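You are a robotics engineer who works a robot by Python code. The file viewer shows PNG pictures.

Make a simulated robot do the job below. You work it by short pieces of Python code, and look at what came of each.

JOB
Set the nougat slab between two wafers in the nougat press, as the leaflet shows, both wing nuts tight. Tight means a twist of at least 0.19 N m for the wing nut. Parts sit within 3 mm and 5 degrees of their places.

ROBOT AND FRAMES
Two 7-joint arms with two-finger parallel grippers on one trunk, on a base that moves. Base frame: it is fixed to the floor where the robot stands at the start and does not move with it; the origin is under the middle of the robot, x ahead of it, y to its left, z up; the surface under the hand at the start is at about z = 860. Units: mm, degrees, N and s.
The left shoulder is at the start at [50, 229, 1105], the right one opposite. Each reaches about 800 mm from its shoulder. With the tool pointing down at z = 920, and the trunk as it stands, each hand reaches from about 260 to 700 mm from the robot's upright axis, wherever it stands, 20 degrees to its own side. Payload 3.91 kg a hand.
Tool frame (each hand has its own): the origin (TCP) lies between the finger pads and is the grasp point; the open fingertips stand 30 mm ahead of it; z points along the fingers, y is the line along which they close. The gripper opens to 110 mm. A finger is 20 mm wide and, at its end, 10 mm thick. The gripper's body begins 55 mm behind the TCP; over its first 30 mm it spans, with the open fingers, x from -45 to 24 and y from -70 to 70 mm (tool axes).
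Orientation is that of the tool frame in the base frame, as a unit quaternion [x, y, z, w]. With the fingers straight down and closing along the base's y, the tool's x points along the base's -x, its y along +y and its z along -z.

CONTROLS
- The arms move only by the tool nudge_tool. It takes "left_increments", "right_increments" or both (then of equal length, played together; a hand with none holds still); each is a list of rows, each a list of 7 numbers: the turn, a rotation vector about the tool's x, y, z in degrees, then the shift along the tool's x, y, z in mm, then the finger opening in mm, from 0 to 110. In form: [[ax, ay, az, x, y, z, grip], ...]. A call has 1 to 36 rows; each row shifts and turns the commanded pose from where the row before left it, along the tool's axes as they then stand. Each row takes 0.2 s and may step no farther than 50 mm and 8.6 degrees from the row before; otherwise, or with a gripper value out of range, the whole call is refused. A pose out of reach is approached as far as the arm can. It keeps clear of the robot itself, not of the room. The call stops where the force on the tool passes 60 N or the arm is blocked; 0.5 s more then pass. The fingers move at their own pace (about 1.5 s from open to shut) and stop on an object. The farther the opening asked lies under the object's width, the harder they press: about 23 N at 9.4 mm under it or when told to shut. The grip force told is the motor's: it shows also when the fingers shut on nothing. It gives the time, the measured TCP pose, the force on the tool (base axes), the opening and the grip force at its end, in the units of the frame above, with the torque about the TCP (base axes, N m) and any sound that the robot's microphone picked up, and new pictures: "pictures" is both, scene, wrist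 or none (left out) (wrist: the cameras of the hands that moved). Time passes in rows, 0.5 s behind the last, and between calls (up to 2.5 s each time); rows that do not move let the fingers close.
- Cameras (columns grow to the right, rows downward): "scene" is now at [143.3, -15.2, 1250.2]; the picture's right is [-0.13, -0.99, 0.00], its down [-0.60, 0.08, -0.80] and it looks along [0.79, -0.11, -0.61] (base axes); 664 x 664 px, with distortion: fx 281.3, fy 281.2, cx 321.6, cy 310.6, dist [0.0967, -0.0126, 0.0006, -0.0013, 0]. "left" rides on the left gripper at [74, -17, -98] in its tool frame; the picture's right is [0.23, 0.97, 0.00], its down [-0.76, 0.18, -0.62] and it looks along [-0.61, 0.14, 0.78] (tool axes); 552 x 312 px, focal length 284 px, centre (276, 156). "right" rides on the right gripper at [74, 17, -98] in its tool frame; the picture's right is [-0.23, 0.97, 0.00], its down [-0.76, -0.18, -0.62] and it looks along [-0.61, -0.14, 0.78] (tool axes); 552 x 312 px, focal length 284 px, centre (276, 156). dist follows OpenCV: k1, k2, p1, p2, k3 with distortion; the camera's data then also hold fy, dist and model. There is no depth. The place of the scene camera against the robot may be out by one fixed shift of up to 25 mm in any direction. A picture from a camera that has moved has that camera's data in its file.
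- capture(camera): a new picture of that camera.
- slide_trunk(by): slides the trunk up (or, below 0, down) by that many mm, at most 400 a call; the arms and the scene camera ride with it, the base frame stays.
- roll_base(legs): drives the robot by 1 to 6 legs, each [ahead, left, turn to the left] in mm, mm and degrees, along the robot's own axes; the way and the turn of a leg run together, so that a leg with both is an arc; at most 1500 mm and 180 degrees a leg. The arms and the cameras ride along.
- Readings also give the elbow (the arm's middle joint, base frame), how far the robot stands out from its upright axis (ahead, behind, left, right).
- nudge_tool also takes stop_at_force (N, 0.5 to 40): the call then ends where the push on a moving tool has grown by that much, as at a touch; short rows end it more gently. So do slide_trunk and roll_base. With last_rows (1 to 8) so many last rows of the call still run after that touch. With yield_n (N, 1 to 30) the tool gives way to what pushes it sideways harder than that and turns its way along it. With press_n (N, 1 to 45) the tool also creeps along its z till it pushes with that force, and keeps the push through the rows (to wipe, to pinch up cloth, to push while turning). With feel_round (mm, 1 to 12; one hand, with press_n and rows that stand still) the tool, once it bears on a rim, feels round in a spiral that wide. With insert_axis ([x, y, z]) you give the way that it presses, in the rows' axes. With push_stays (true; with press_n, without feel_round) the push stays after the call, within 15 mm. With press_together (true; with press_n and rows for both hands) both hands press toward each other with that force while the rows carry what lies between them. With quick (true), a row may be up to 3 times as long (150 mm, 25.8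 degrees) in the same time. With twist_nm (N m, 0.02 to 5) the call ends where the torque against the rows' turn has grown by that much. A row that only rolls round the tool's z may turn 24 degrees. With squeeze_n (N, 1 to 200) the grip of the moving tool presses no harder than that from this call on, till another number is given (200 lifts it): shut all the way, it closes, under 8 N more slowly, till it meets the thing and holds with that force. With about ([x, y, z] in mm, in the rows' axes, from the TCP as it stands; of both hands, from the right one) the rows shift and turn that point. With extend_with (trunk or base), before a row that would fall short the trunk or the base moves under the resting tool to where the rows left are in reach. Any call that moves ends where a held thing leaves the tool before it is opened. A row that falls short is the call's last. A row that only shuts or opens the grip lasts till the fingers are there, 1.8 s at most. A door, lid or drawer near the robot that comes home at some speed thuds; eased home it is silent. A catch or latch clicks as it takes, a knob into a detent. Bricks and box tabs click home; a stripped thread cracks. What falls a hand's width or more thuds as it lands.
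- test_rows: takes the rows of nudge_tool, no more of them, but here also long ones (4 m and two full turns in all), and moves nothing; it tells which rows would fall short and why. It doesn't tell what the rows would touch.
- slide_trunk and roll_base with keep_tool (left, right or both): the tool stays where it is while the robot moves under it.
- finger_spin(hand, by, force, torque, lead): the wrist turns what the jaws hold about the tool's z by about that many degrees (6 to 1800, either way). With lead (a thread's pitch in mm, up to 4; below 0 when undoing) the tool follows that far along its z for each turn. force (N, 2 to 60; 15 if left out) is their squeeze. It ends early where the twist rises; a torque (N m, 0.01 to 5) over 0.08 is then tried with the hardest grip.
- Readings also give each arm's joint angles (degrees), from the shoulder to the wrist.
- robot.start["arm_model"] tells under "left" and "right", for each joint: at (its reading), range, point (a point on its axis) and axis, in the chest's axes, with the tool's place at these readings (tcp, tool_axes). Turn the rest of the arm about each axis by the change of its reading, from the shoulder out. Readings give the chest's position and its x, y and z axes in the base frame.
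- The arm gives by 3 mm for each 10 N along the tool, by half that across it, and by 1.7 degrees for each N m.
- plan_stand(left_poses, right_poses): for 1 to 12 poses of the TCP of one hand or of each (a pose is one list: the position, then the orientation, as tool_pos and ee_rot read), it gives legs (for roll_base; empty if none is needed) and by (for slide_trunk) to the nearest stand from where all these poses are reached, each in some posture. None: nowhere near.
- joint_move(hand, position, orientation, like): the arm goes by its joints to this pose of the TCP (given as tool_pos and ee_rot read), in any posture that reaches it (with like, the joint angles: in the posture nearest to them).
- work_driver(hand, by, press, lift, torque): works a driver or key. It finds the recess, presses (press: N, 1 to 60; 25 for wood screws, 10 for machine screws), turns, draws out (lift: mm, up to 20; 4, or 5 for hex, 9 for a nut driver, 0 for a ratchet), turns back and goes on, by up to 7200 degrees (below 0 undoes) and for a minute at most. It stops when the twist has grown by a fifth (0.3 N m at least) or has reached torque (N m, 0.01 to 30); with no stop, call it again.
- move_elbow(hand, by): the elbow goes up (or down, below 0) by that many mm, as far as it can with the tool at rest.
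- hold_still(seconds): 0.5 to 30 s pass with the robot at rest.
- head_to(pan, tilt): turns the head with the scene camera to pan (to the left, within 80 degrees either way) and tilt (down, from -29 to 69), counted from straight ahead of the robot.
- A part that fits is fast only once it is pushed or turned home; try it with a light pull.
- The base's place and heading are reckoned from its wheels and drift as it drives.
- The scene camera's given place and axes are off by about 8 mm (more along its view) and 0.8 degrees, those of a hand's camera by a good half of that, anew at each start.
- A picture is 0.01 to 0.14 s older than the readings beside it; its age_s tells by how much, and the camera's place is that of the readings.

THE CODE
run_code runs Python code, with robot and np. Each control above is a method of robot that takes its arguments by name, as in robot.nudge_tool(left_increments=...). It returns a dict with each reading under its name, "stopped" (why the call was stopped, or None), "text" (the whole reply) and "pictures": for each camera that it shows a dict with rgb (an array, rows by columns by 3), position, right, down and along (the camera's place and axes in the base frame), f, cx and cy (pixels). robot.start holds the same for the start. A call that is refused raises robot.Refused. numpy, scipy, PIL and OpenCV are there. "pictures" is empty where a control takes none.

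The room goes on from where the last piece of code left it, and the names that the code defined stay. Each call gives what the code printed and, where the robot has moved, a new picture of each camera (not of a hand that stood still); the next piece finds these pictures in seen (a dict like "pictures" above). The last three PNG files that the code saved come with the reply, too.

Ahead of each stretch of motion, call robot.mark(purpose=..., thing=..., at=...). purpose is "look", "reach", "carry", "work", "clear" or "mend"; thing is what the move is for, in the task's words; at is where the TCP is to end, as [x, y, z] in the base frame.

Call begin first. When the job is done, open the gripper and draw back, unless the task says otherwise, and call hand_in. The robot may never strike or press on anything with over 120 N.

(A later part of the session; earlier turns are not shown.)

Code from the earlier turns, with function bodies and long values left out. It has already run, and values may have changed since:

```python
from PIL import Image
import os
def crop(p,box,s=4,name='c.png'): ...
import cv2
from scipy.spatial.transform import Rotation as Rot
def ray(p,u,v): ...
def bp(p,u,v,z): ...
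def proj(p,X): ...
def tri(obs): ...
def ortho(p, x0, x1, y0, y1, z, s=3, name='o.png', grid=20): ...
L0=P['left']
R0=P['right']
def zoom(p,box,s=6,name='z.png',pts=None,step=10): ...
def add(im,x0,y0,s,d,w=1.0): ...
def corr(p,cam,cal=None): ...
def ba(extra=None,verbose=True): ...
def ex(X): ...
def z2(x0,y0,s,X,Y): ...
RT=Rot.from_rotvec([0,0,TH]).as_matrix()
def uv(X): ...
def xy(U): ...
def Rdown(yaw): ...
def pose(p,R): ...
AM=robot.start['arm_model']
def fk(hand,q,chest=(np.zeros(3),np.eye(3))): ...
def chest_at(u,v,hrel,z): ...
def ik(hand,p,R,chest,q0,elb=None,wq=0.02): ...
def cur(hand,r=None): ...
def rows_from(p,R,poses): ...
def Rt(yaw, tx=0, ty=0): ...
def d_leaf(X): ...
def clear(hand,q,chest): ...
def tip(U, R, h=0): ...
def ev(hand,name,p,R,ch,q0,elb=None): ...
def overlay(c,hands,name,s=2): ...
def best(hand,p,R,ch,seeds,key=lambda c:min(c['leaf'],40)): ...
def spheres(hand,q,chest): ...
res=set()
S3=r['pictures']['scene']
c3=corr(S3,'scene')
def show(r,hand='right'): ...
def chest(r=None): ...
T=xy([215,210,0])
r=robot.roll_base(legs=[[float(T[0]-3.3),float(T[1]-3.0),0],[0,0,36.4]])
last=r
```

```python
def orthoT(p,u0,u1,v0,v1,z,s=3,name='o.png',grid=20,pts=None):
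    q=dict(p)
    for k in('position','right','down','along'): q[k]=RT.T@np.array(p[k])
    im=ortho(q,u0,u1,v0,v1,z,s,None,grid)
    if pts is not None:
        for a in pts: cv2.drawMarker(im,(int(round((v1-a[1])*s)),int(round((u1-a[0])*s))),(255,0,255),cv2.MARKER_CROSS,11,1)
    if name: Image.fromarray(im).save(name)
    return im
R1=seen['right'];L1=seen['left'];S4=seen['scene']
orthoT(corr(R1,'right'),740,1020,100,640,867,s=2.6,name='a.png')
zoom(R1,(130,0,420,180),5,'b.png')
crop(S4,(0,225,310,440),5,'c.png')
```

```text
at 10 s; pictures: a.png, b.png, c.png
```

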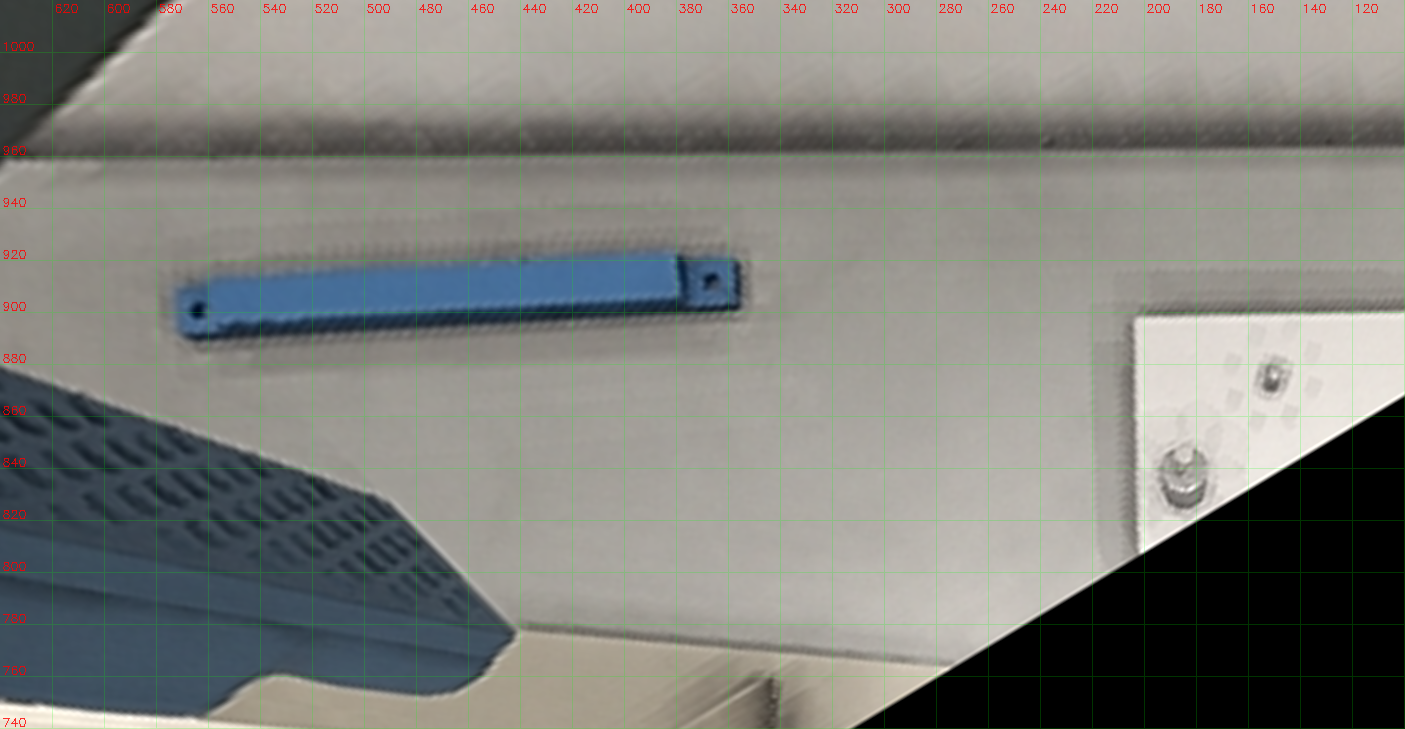

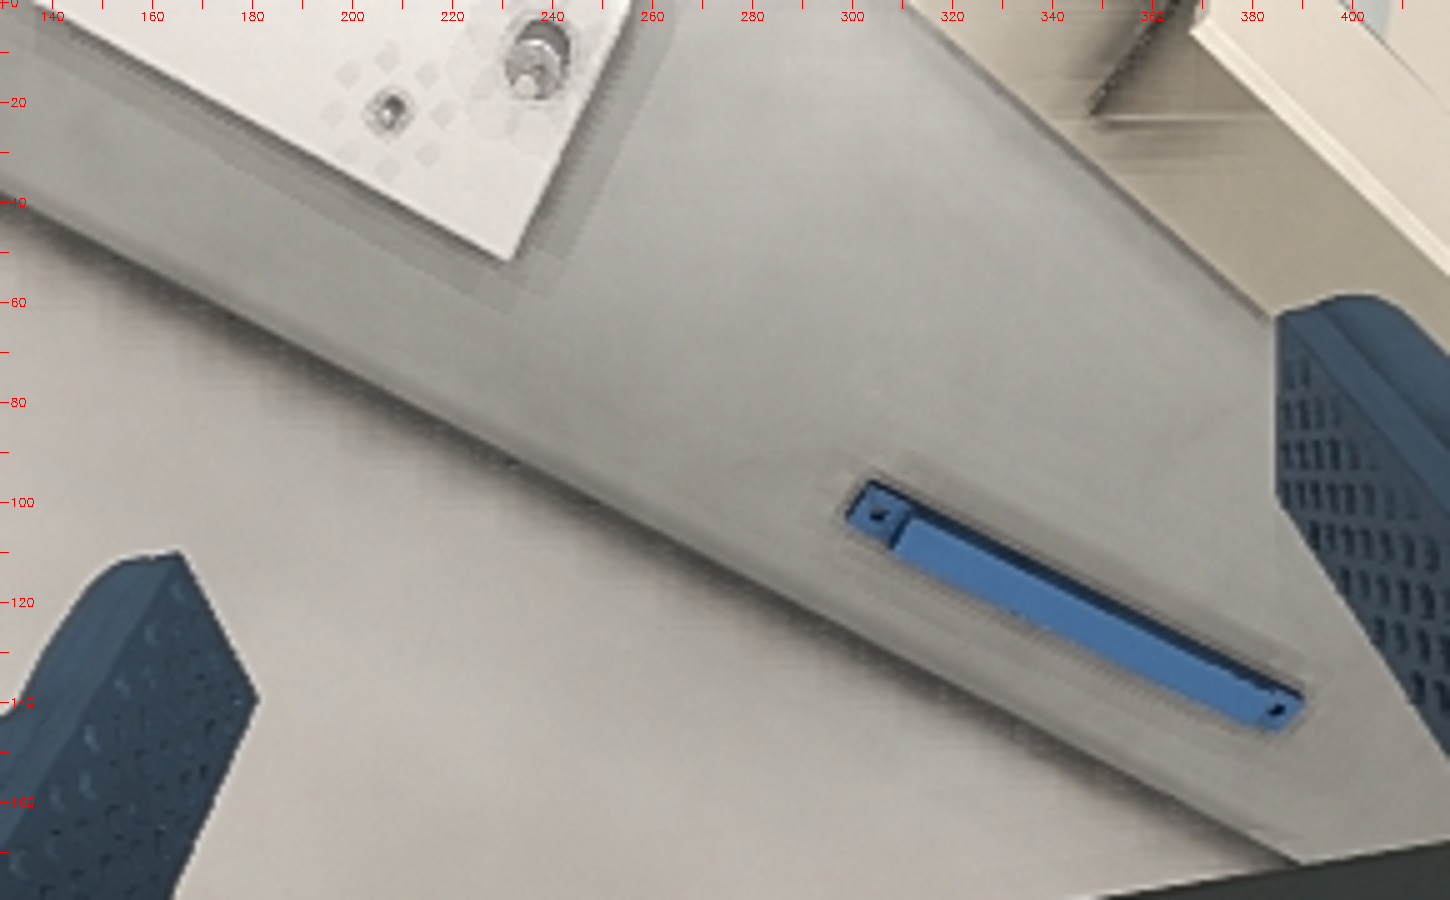

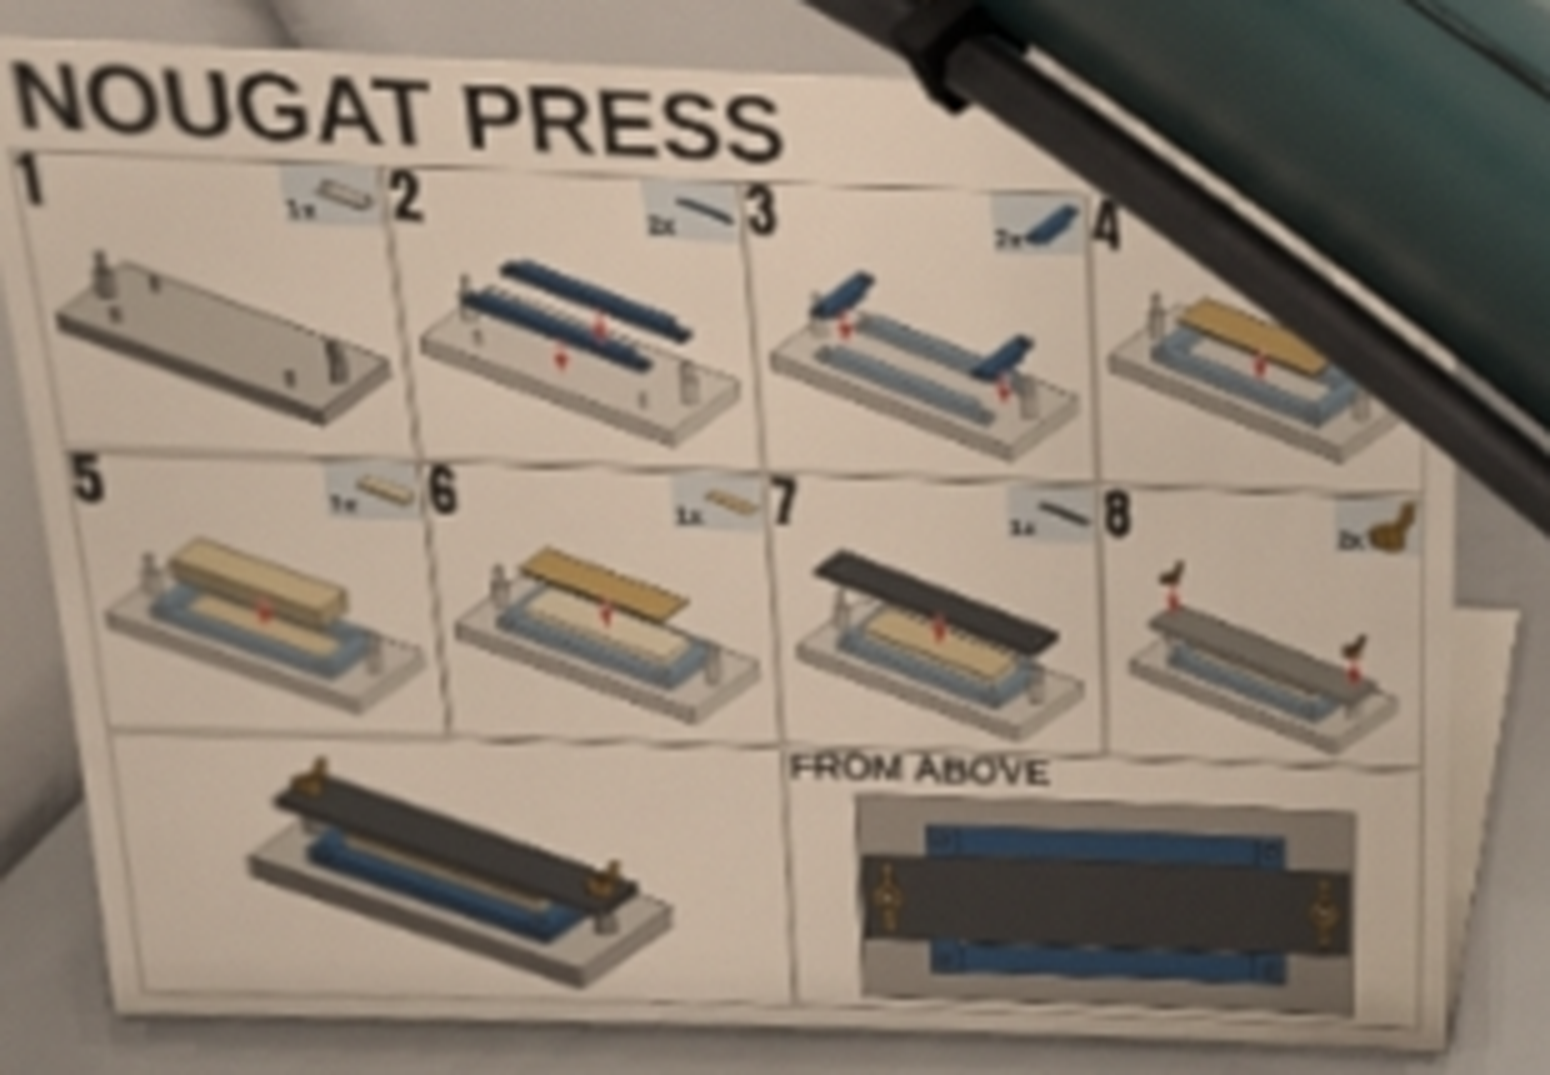

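```python
ch=chest();qR=np.array(last['right_joint angles'])
print('model err',fk('right',qR,ch)[0]-cur('right')[0])
for U in([815,150,1075],[815,150,1050]):
    R=Rt(270);p=tip(U,R)
    q=ev('right','look',p,R,ch,[68,95,-66,100,-78,92,-34])
R=Rt(270);p=tip([815,150,1065],R);qlook=ev('right','look',p,R,ch,[68,95,-66,100,-78,92,-34])
for t in np.linspace(0,1,11):
    q=qR+(qlook-qR)*t;P_,R_,pts,_=fk('right',q,ch)
    print(round(t,1),uv(P_).round(),uv(R_[:,2]),uv(pts[3]).round(),{k:int(v) for k,v in clear('right',q,ch).items()})
for ln in(25,30):
    R=Rt(273.3,0,ln);ev('right','lb2',tip([881,455,867],R),R,ch,[61,47,-61,62,-95,67,-39])
```

```text
model err [-0.83 -0.46  0.21]
look       err   0.0 [ 81.  80. -61.  98. -89. 111. -28.] elb [ 665.  -88. 1188.] {'leaf': 104, 'back': 84, 'rw': 262, 'lw': 520, 'tab': 210}
look       err   0.0 [ 78.  82. -62. 100. -89. 106. -28.] elb [ 661.  -94. 1185.] {'leaf': 98, 'back': 84, 'rw': 256, 'lw': 520, 'tab': 185}
look       err   0.0 [ 80.  81. -61.  99. -89. 109. -28.] elb [ 663.  -90. 1187.] {'leaf': 101, 'back': 84, 'rw': 260, 'lw': 520, 'tab': 200}
0.0 [ 786.  223. 1254.] [ 0. -0. -1.] [ 540.  332. 1310.] {'leaf': 101, 'back': 99, 'rw': 431, 'lw': 383, 'tab': 269}
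0.1 [ 765.   98. 1289.] [-0.08 -0.28 -0.96] [ 586.  306. 1302.] {'leaf': 163, 'back': 114, 'rw': 431, 'lw': 409, 'tab': 269}
0.2 [ 703.   14. 1337.] [-0.31 -0.45 -0.84] [ 627.  273. 1289.] {'leaf': 129, 'back': 151, 'rw': 361, 'lw': 442, 'tab': 269}
0.3 [ 624.  -11. 1389.] [-0.58 -0.46 -0.68] [ 660.  235. 1274.] {'leaf': 103, 'back': 178, 'rw': 333, 'lw': 480, 'tab': 269}
0.4 [ 559.   23. 1432.] [-0.8  -0.28 -0.53] [ 686.  193. 1256.] {'leaf': 93, 'back': 200, 'rw': 371, 'lw': 522, 'tab': 269}
0.5 [ 530.  100. 1450.] [-0.89  0.02 -0.45] [ 703.  148. 1238.] {'leaf': 103, 'back': 197, 'rw': 431, 'lw': 567, 'tab': 269}
0.6 [ 548.  188. 1431.] [-0.82  0.32 -0.47] [ 712.  101. 1222.] {'leaf': 130, 'back': 188, 'rw': 431, 'lw': 533, 'tab': 269}
0.7 [ 606.  255. 1375.] [-0.62  0.51 -0.6 ] [ 713.   52. 1207.] {'leaf': 168, 'back': 187, 'rw': 402, 'lw': 472, 'tab': 269}
0.8 [ 685.  276. 1288.] [-0.36  0.52 -0.78] [ 705.    3. 1196.] {'leaf': 121, 'back': 158, 'rw': 353, 'lw': 460, 'tab': 269}
0.9 [ 762.  239. 1188.] [-0.14  0.33 -0.93] [ 688.  -45. 1189.] {'leaf': 41, 'back': 123, 'rw': 305, 'lw': 470, 'tab': 269}
1.0 [ 815.  150. 1095.] [ 0.  0. -1.] [ 663.  -90. 1187.] {'leaf': 101, 'back': 84, 'rw': 260, 'lw': 520, 'tab': 200}
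lb2        err   0.0 [ 66.  35. -62.  49. -96.  68. -43.] elb [ 694.  132. 1091.] {'leaf': 31, 'back': 12, 'rw': 431, 'lw': 280, 'tab': 2}
lb2        err   0.0 [ 63.  38. -60.  52. -93.  65. -45.] elb [ 693.  117. 1083.] {'leaf': 44, 'back': 12, 'rw': 431, 'lw': 294, 'tab': 1}
at 10 s; pictures: none, as the robot has not moved
```

```python
from scipy.optimize import minimize
head=np.array(ch[0])+ch[1]@[60,0,170]
Lh=cur('left')[0]
def seg(qa,qb,n=9):
    Ps=[];cl=[]
    for t in np.linspace(0,1,n):
        q=qa+(qb-qa)*t;S=spheres('right',q,ch);U=S[:,:3]@RT;r=S[:,3]
        Ps.append(fk('right',q,ch)[0])
        cl.append([(d_leaf(S[:,:3])-r).min(),(965-U[:,0]-r).min(),(np.linalg.norm(S[12:,:3]-head,axis=1)-r[12:]).min()-130,(np.linalg.norm(S[:,:2]-Lh[:2],axis=1)-r).min()-90])
    Ps=np.array(Ps);d=Ps[-1]-Ps[0];t=np.clip((Ps-Ps[0])@d/(d@d),0,1)
    dev=np.linalg.norm(Ps-Ps[0]-t[:,None]*d,axis=1).max()
    return np.linalg.norm(np.diff(Ps,axis=0),axis=1).sum(),dev,np.min(cl,0),Ps
qm0=(qR+qlook)/2
def cost(qm):
    c=0
    for a,b in((qR,qm),(qm,qlook)):
        L,dev,cl,Ps=seg(a,b);c+=L+5*max(0,dev-160)+10*np.maximum(0,80-cl).sum()
    return c+0.05*((qm-qm0)**2).sum()
s=minimize(cost,qm0,method='Powell',options=dict(maxfev=900),bounds=[(a+3,b-3) for a,b in AM['right']['range']])
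qm=s.x;print(qm.round(),s.fun)
for a,b in((qR,qm),(qm,qlook)):
    L,dev,cl,Ps=seg(a,b);print(L,dev,cl);print((Ps@RT).round())
print(uv(fk('right',qm,ch)[1][:,2]))
```

```text
code22:20: OptimizeWarning: Initial guess is not within the specified bounds
  s=minimize(cost,qm0,method='Powell',options=dict(maxfev=900),bounds=[(a+3,b-3) for a,b in AM['right']['range']])
[ 93.  61.  10.  60. -26. 112.  40.] 1335.0494726554723
537.309396880876 131.7256437698058 [100.89  80.   299.16  62.94]
[[ 786.  223. 1254.]
 [ 790.  123. 1272.]
 [ 769.   36. 1300.]
 [ 733.  -28. 1338.]
 [ 691.  -63. 1382.]
 [ 658.  -68. 1428.]
 [ 644.  -49. 1467.]
 [ 656.  -19. 1491.]
 [ 693.    8. 1493.]]
517.6089588914492 116.29130693627987 [ 80.    80.   319.38 308.44]
[[ 693.    8. 1493.]
 [ 707.   68. 1477.]
 [ 728.  120. 1444.]
 [ 750.  159. 1397.]
 [ 772.  184. 1340.]
 [ 792.  195. 1278.]
 [ 806.  191. 1214.]
 [ 814.  175. 1152.]
 [ 815.  150. 1095.]]
[-0.76  0.63  0.15]
at 10 s; pictures: none, as the robot has not moved
```

```python
def jm(hand,p,R,like):
    global last
    r=robot.joint_move(hand=hand,position=[float(a) for a in p],orientation=[float(a) for a in R.as_quat()],like=[float(a) for a in like]);last=r;show(r,hand);return r
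robot.mark(purpose="reach", thing="long frame bar behind the leaflet", at=[float(a) for a in xy([881,440,893])])
P_,R_,_,_=fk('right',qm,ch)
r=jm('right',P_,Rot.from_matrix(R_),qm)
if r['stopped'] is None and np.abs(np.array(r['right_joint angles'])-qm).max()<15:
    R=Rt(270);r=jm('right',tip([815,150,1065],R),R,qlook)
```

```text
stopped: None | t 15.7 | tcp uv [ 694.01    8.88 1492.4 ] tip [ 671.24   27.82 1497.18] open 109.9 grip 0.1 F [-0.7, -0.1, -0.2] T [0.05, -0.04, 0.0]
  q [22.8, 109.5, 6.0, 60.4, 33.6, 114.3, -4.6] elbow uv [ 591. -141. 1290.] chest [ 209.  211. 1188.]
at 16 s; pictures: scene, right
```

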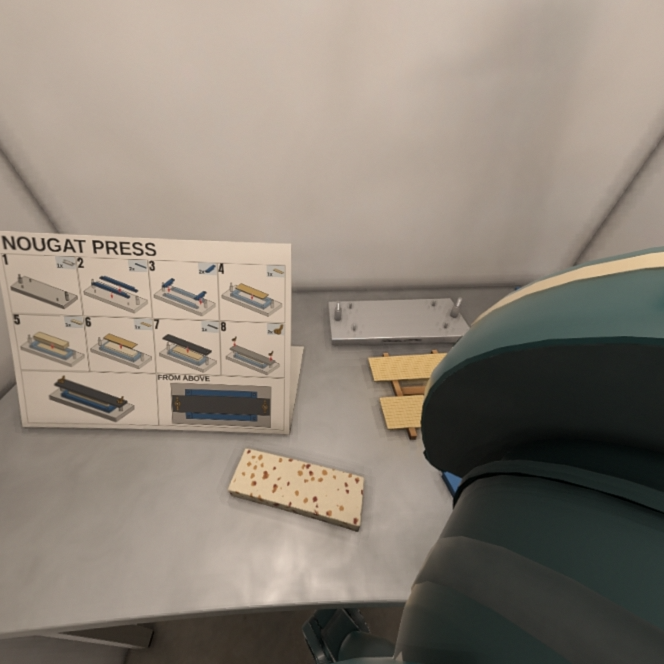

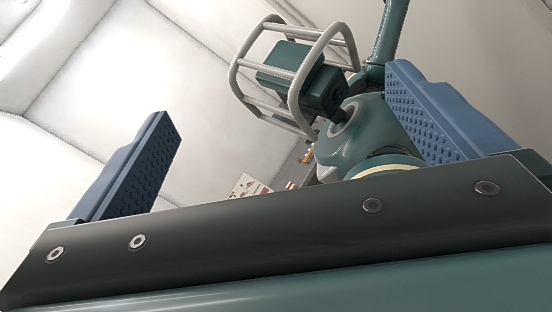

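```python
S5=seen['scene']
qc=np.array(last['right_joint angles']);ch=chest()
R=Rt(270);p=tip([815,150,1065],R)
sh=fk('right',qc,ch)[2][1]
for d in([0,-300,-100],[0,-300,0],[0,-300,150],[0,-300,400],[0,0,400]):
    q,e=ik('right',p,R,ch,qlook,(sh+p)/2+RT@np.array(d)+[0,0,100],wq=0.002)
    L,dev,cl,Ps=seg(qc,q,13);print(q.round(),round(e,1),round(L),round(dev),cl)
L,dev,cl,Ps=seg(qc,qlook,13);print((Ps@RT).round())
```

```text
[ 76.  80. -56.  99. -89. 110. -28.] 0.0 448 23 [100.65  53.45 336.55 307.67]
[ 150.   78. -141.   99.  -78.   97.  -30.] 0.0 476 41 [ 75.02  40.15 354.11 307.67]
[ 154.   77. -146.   99.  -77.   95.  -30.] 0.0 483 46 [ 68.86  38.28 354.11 307.67]
[ 154.   77. -146.   99.  -77.   95.  -30.] 0.1 483 46 [ 68.81  38.25 354.11 307.67]
[ 154.   77. -146.   99.  -77.   95.  -30.] 0.1 483 46 [ 68.76  38.22 354.11 307.67]
[[ 692.    9. 1493.]
 [ 707.   26. 1452.]
 [ 721.   42. 1409.]
 [ 733.   58. 1364.]
 [ 743.   72. 1320.]
 [ 751.   86. 1276.]
 [ 757.   97. 1235.]
 [ 764.  108. 1197.]
 [ 771.  117. 1164.]
 [ 779.  126. 1136.]
 [ 789.  134. 1115.]
 [ 802.  142. 1100.]
 [ 815.  151. 1094.]]
at 16 s; pictures: none, as the robot has not moved
```

```python
R=Rt(270);p=tip([800,150,1065],R);qlook=ev('right','look',p,R,ch,qlook)
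r=jm('right',p,R,qlook)
```

```text
look       err   0.0 [ 80.  82. -61. 102. -87. 109. -26.] elb [ 659.  -97. 1187.] {'leaf': 96, 'back': 99, 'rw': 253, 'lw': 520, 'tab': 200}
stopped: None | t 18.9 | tcp uv [ 799.24  149.78 1093.7 ] tip [ 799.24  149.78 1063.7 ] open 109.9 grip 0.0 F [0.4, 0.3, 0.0] T [-0.03, 0.03, -0.04]
  q [71.9, 82.3, -53.4, 102.9, -88.1, 108.8, -25.7] elbow uv [ 659.  -97. 1189.] chest [ 209.  211. 1194.]
at 19 s; pictures: scene, right
```

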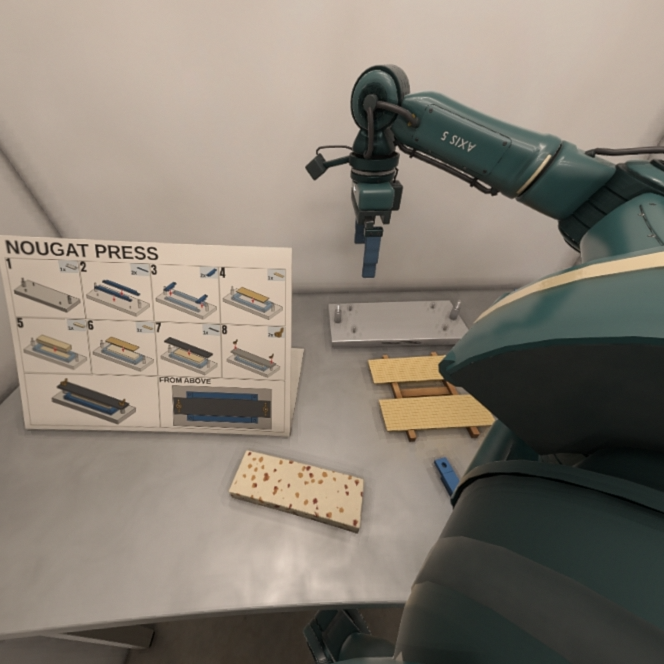

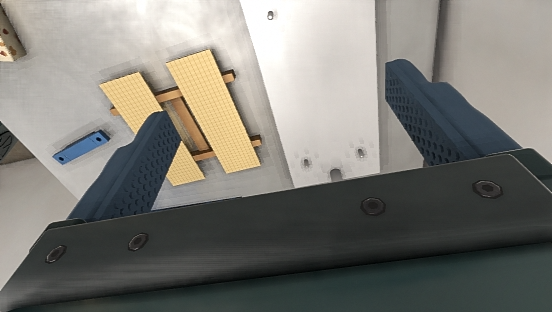

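```python
R2=seen['right'];S6=seen['scene'];r2=last
zoom(R2,(220,0,420,200),7,'a.png')
zoom(R2,(40,30,290,200),6,'b.png')
zoom(S6,(290,40,520,450),3,'c.png')
```

```text
at 19 s; pictures: a.png, b.png, c.png
```

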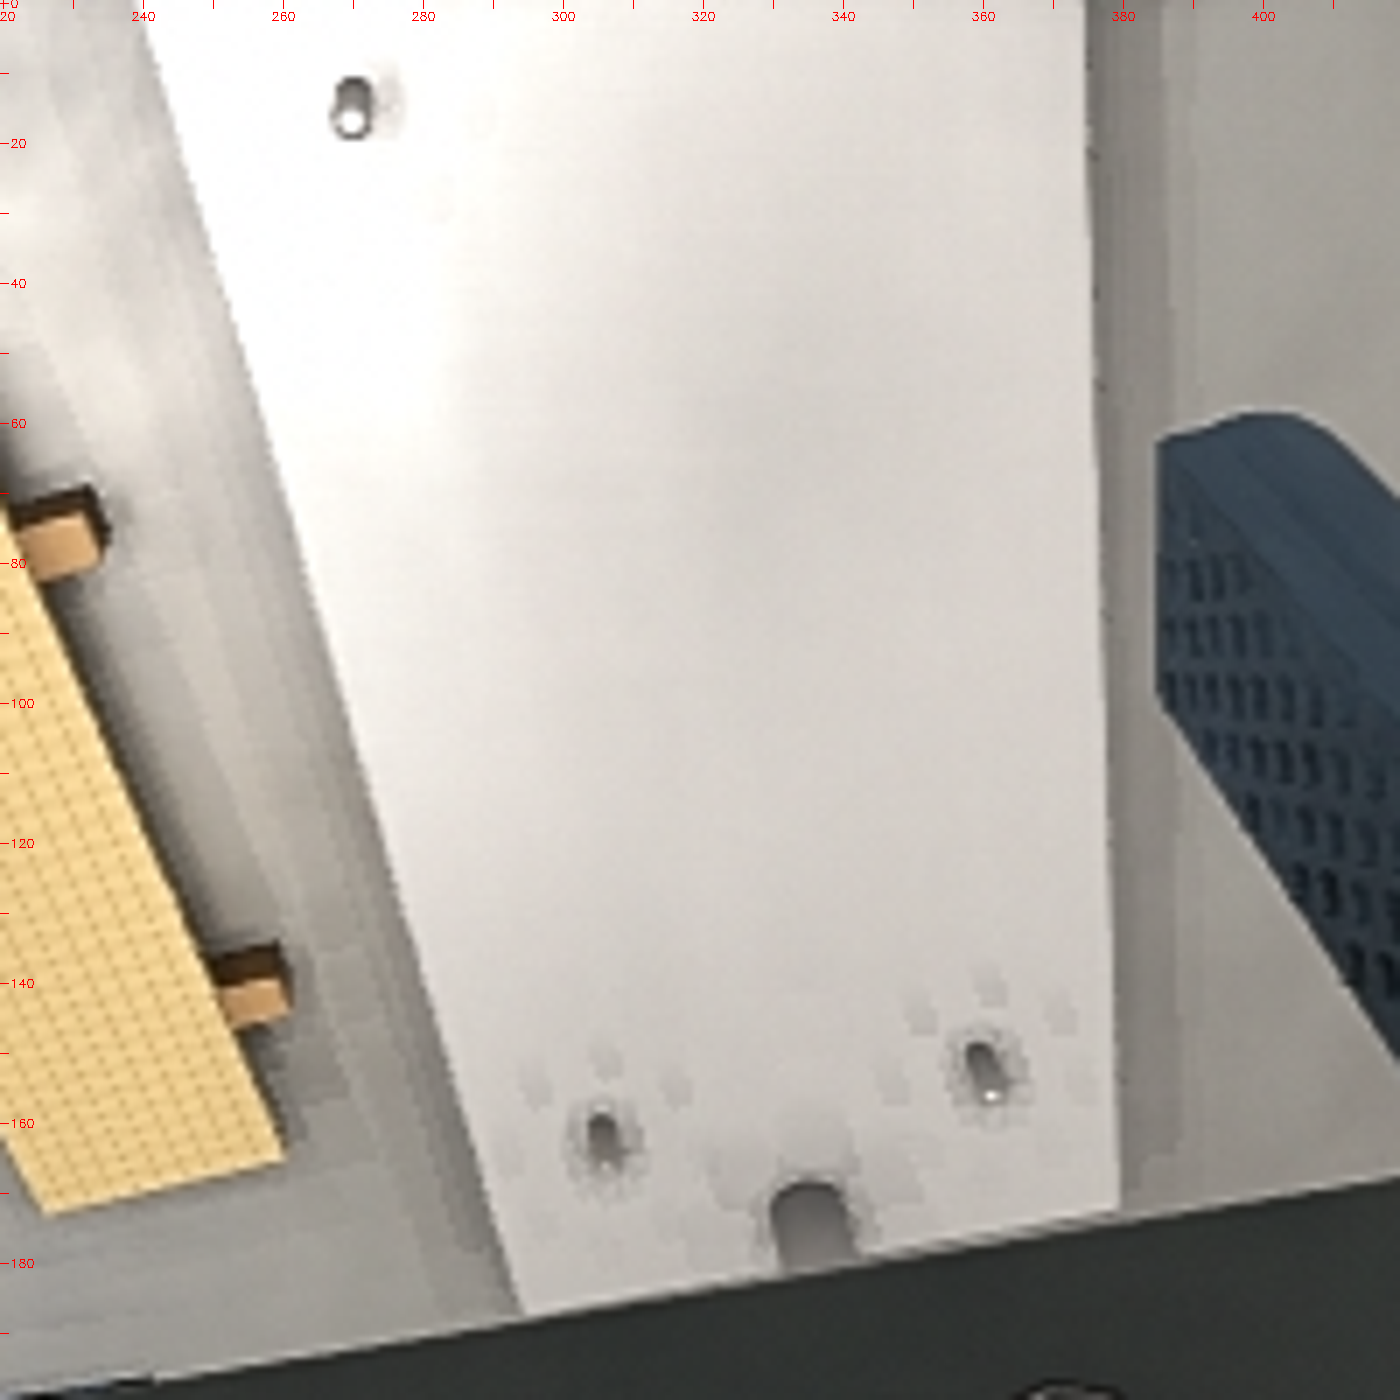

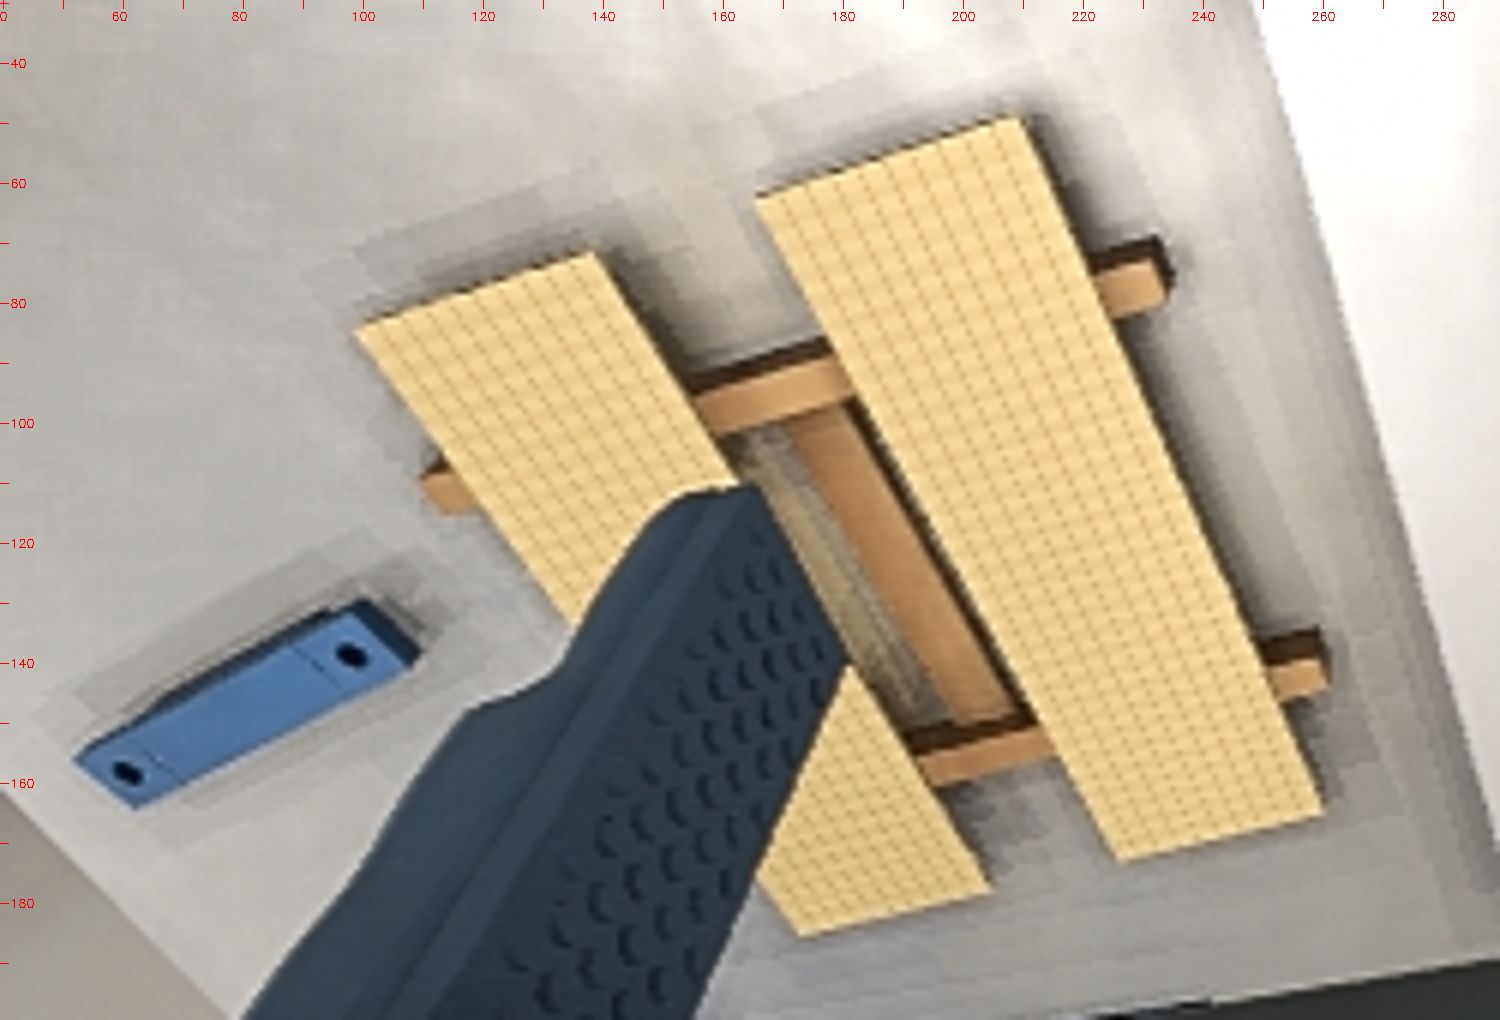

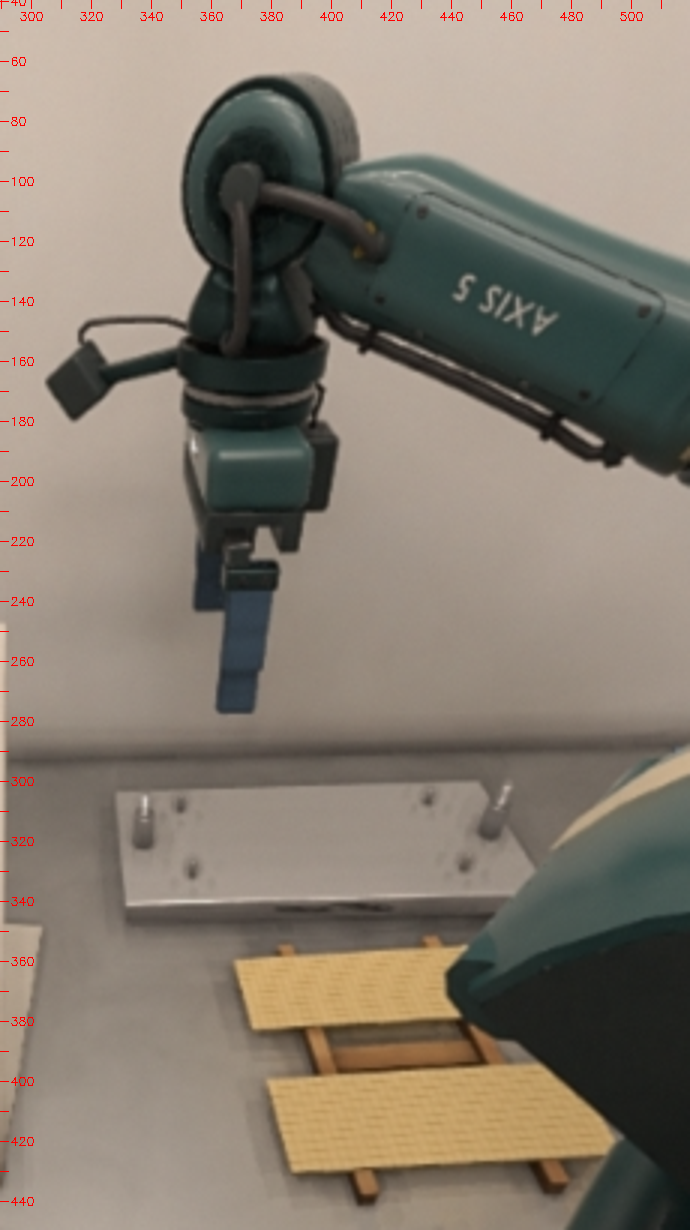

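```python
im1=zoom(R2,(150,95,200,150),12,None);im2=zoom(R2,(370,50,420,105),12,None)
Image.fromarray(np.hstack([im1,im2])).save('a.png')
zoom(S6,(220,290,480,540),5,'b.png')
def toolcam(p,tp,tR):
    q=dict(p);q['position']=tR.inv().apply(p['position']-tp)
    for k in('right','down','along'):q[k]=tR.inv().apply(p[k])
    return q
TC=toolcam(R2,*cur('right'));print({k:v for k,v in TC.items() if k!='rgb'})
print(proj(TC,[[10,-55,30],[-10,-55,30],[10,55,30],[-10,55,30]]))
print(proj(corr(TC,'right'),[[10,-55,30],[-10,-55,30],[10,55,30],[-10,55,30]]))
```

```text
{'position': array([ 75.9 ,  15.73, -99.1 ]), 'right': array([-0.23,  0.97,  0.  ]), 'down': array([-0.76, -0.18, -0.62]), 'along': array([-0.61, -0.14,  0.78]), 'f': 283.5, 'cx': 276.0, 'cy': 156.0, 'age_s': 0.091}
[[175.19 122.67]
 [190.57 151.62]
 [387.89  78.12]
 [387.41 113.82]]
[[176.45 121.83]
 [191.26 150.07]
 [382.61  79.17]
 [382.45 113.7 ]]
at 19 s; pictures: a.png, b.png
```

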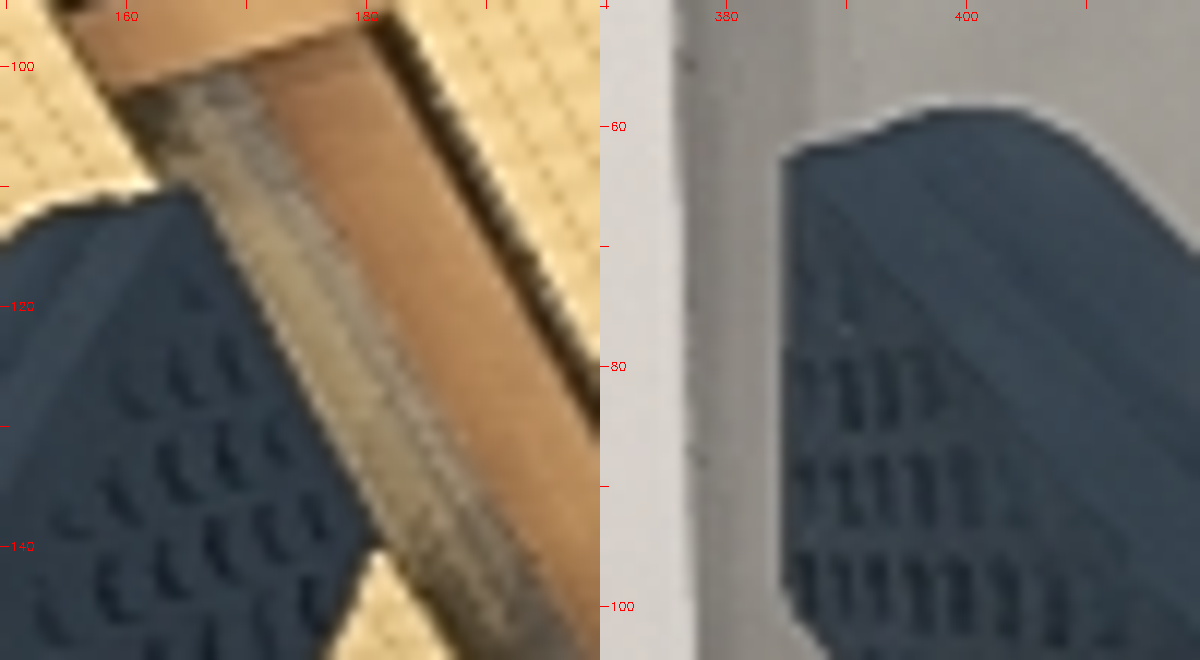

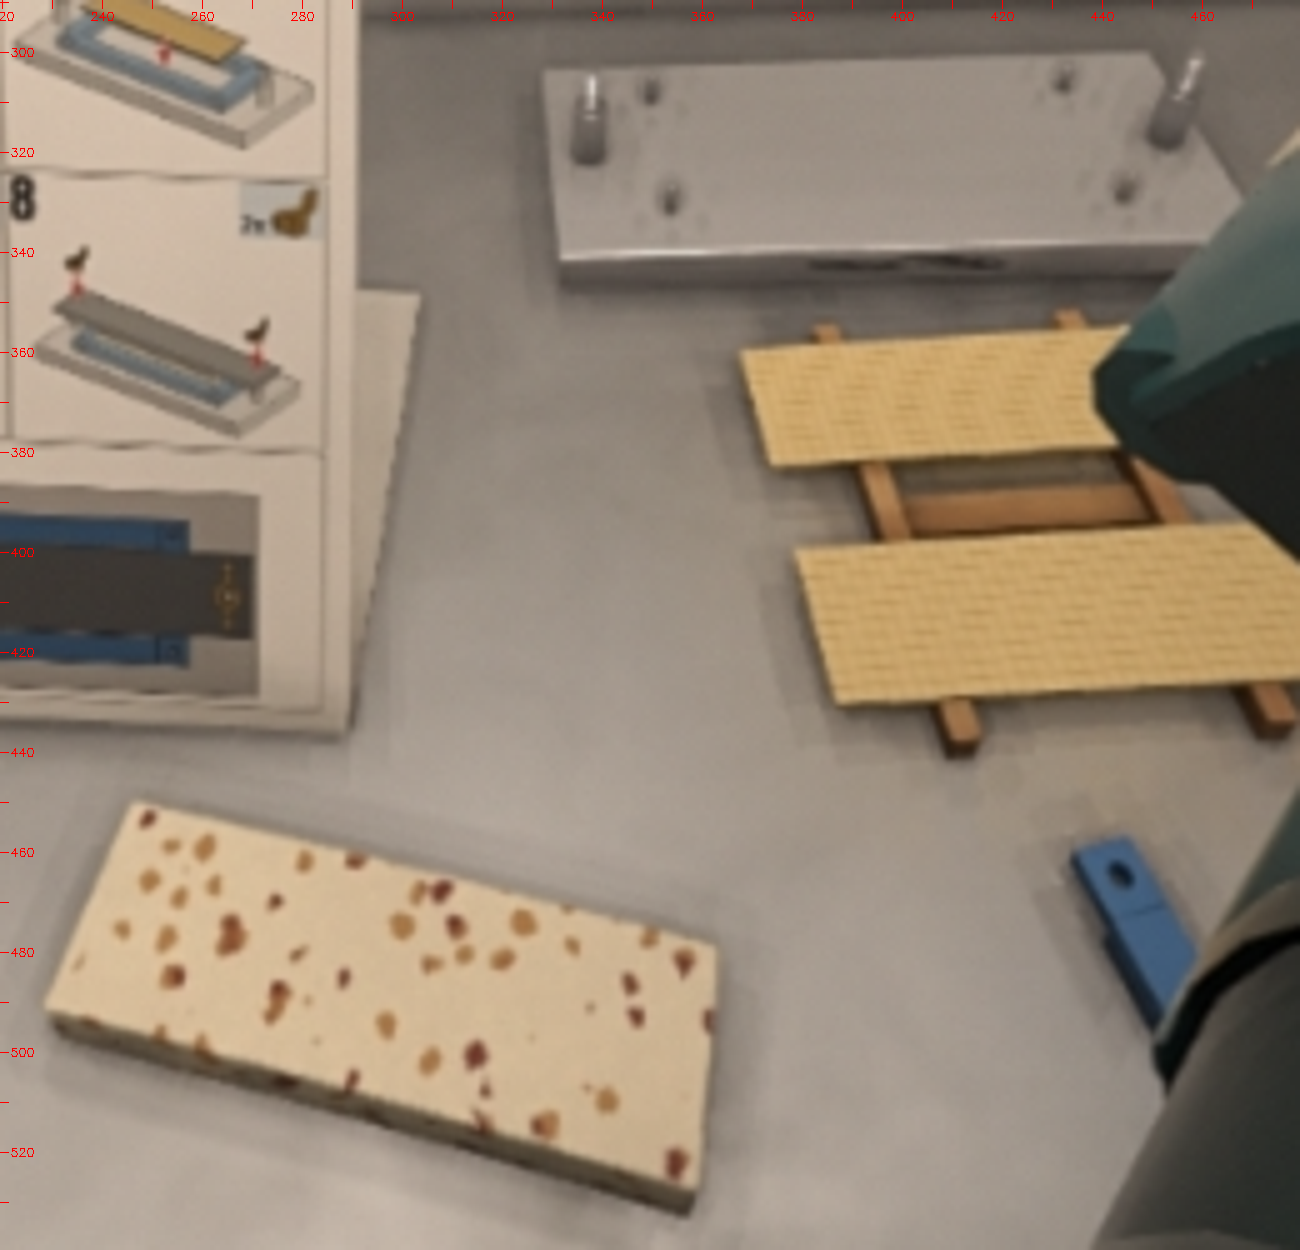

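```python
def cmp(r,pic,hand='right',tp=None):
    p,R=cur(hand,r);t=toolcam(pic,p,R)
    A=np.stack([t['right'],t['down'],t['along']],1)
    f=fk(hand,r[hand+'_joint angles'],chest(r))
    print('cam in tool',t['position'],'rot',np.degrees(Rot.from_matrix(A).as_rotvec()),'| fk-tool',f[0]-p,np.degrees((Rot.from_matrix(f[1])*R.inv()).as_rotvec()))
cmp(robot.start,R0);cmp(robot.start,L0,'left');cmp(r2,R2)
print(R1['position'],uv(R1['position']),r2['right_tool_pos'],r2['right_ee_rot'],R2['position'],r2['chest position'],r2['robot x, y, heading'])
p=xy([786.69,223.64,1254.2]);print(toolcam(R1,p,Rdown(35.5))['position'])
c=robot.capture(camera='right');print(c.keys());print(c['text']);print(c['pictures']['right']['position'])
print(os.listdir('pics'))
```

```text
cam in tool [ 74.56  19.65 -98.36] rot [-27.26 -34.7   98.8 ] | fk-tool [0.63 1.77 0.85] [-0.09 -0.05  0.02]
cam in tool [ 74.53 -15.64 -96.87] rot [-32.54 -25.74  73.75] | fk-tool [ 0.64  0.93 -0.43] [ 0.03 -0.05 -0.  ]
cam in tool [ 75.9   15.73 -99.1 ] rot [-27.32 -34.59  98.71] | fk-tool [-0.01 -0.7   1.05] [-0.07  0.09 -0.01]
[ 740.5   77.7 1351.9] [ 720.88  186.3  1351.9 ] [812.6, 30.0, 1093.7] [0.758, 0.652, 0.0, 0.0] [ 839.5  102.7 1192.8] [237.6, 177.7, 1194.5] [235.0, 176.7, 35.5]
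[ 73.28  18.85 -97.7 ]
dict_keys(['stopped', 'text', 'taken', 'pictures'])
taken
[ 839.5  102.7 1192.8]
['001_scene.png', '014_left.png', '014_right.json', '001_right.png', '025_left.png', '036_scene.png', '005_right.png', '071_scene.png', '063_scene.png', '069_left.png', '062_right.png', '000_scene.png', '071_left.png', '071_scene.json', '062_scene.png', '062_left.json', '067_scene.png', '000_left.json', '014_scene.json', '003_right.png', '001_right.json', '036_scene.json', '000_left.png', '003_left.json', '002_scene.png', '036_left.png', '069_right.json', '005_right.json', '062_scene.json', '000_scene.json', '067_left.png', '025_scene.json', '005_scene.png', '062_left.png', '071_right.png', '005_scene.json', '003_scene.json', '014_scene.png', '036_right.png', '003_scene.png', '000_right.png', '025_left.json', '064_right.png', '062_right.json', '069_left.json', '001_left.png', '069_scene.json', '067_right.png', '066_scene.json', '001_left.json', '064_left.png', '014_right.png', '072_right.json', '064_scene.json', '025_scene.png', '014_left.json', '067_scene.json', '064_left.json', '025_right.json', '036_right.json', '071_right.json', '066_scene.png', '071_left.json', '004_scene.json', '064_right.json', '002_scene.json', '064_scene.png', '005_left.json', '004_scene.png', '063_scene.json', '005_left.png', '036_left.json', '003_right.json', '067_left.json', '003_left.png', '067_right.json', '069_scene.png', '072_right.png', '001_scene.json', '025_right.png', '000_right.json', '069_right.png']
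at 19 s; pictures: none, as the robot has not moved
```

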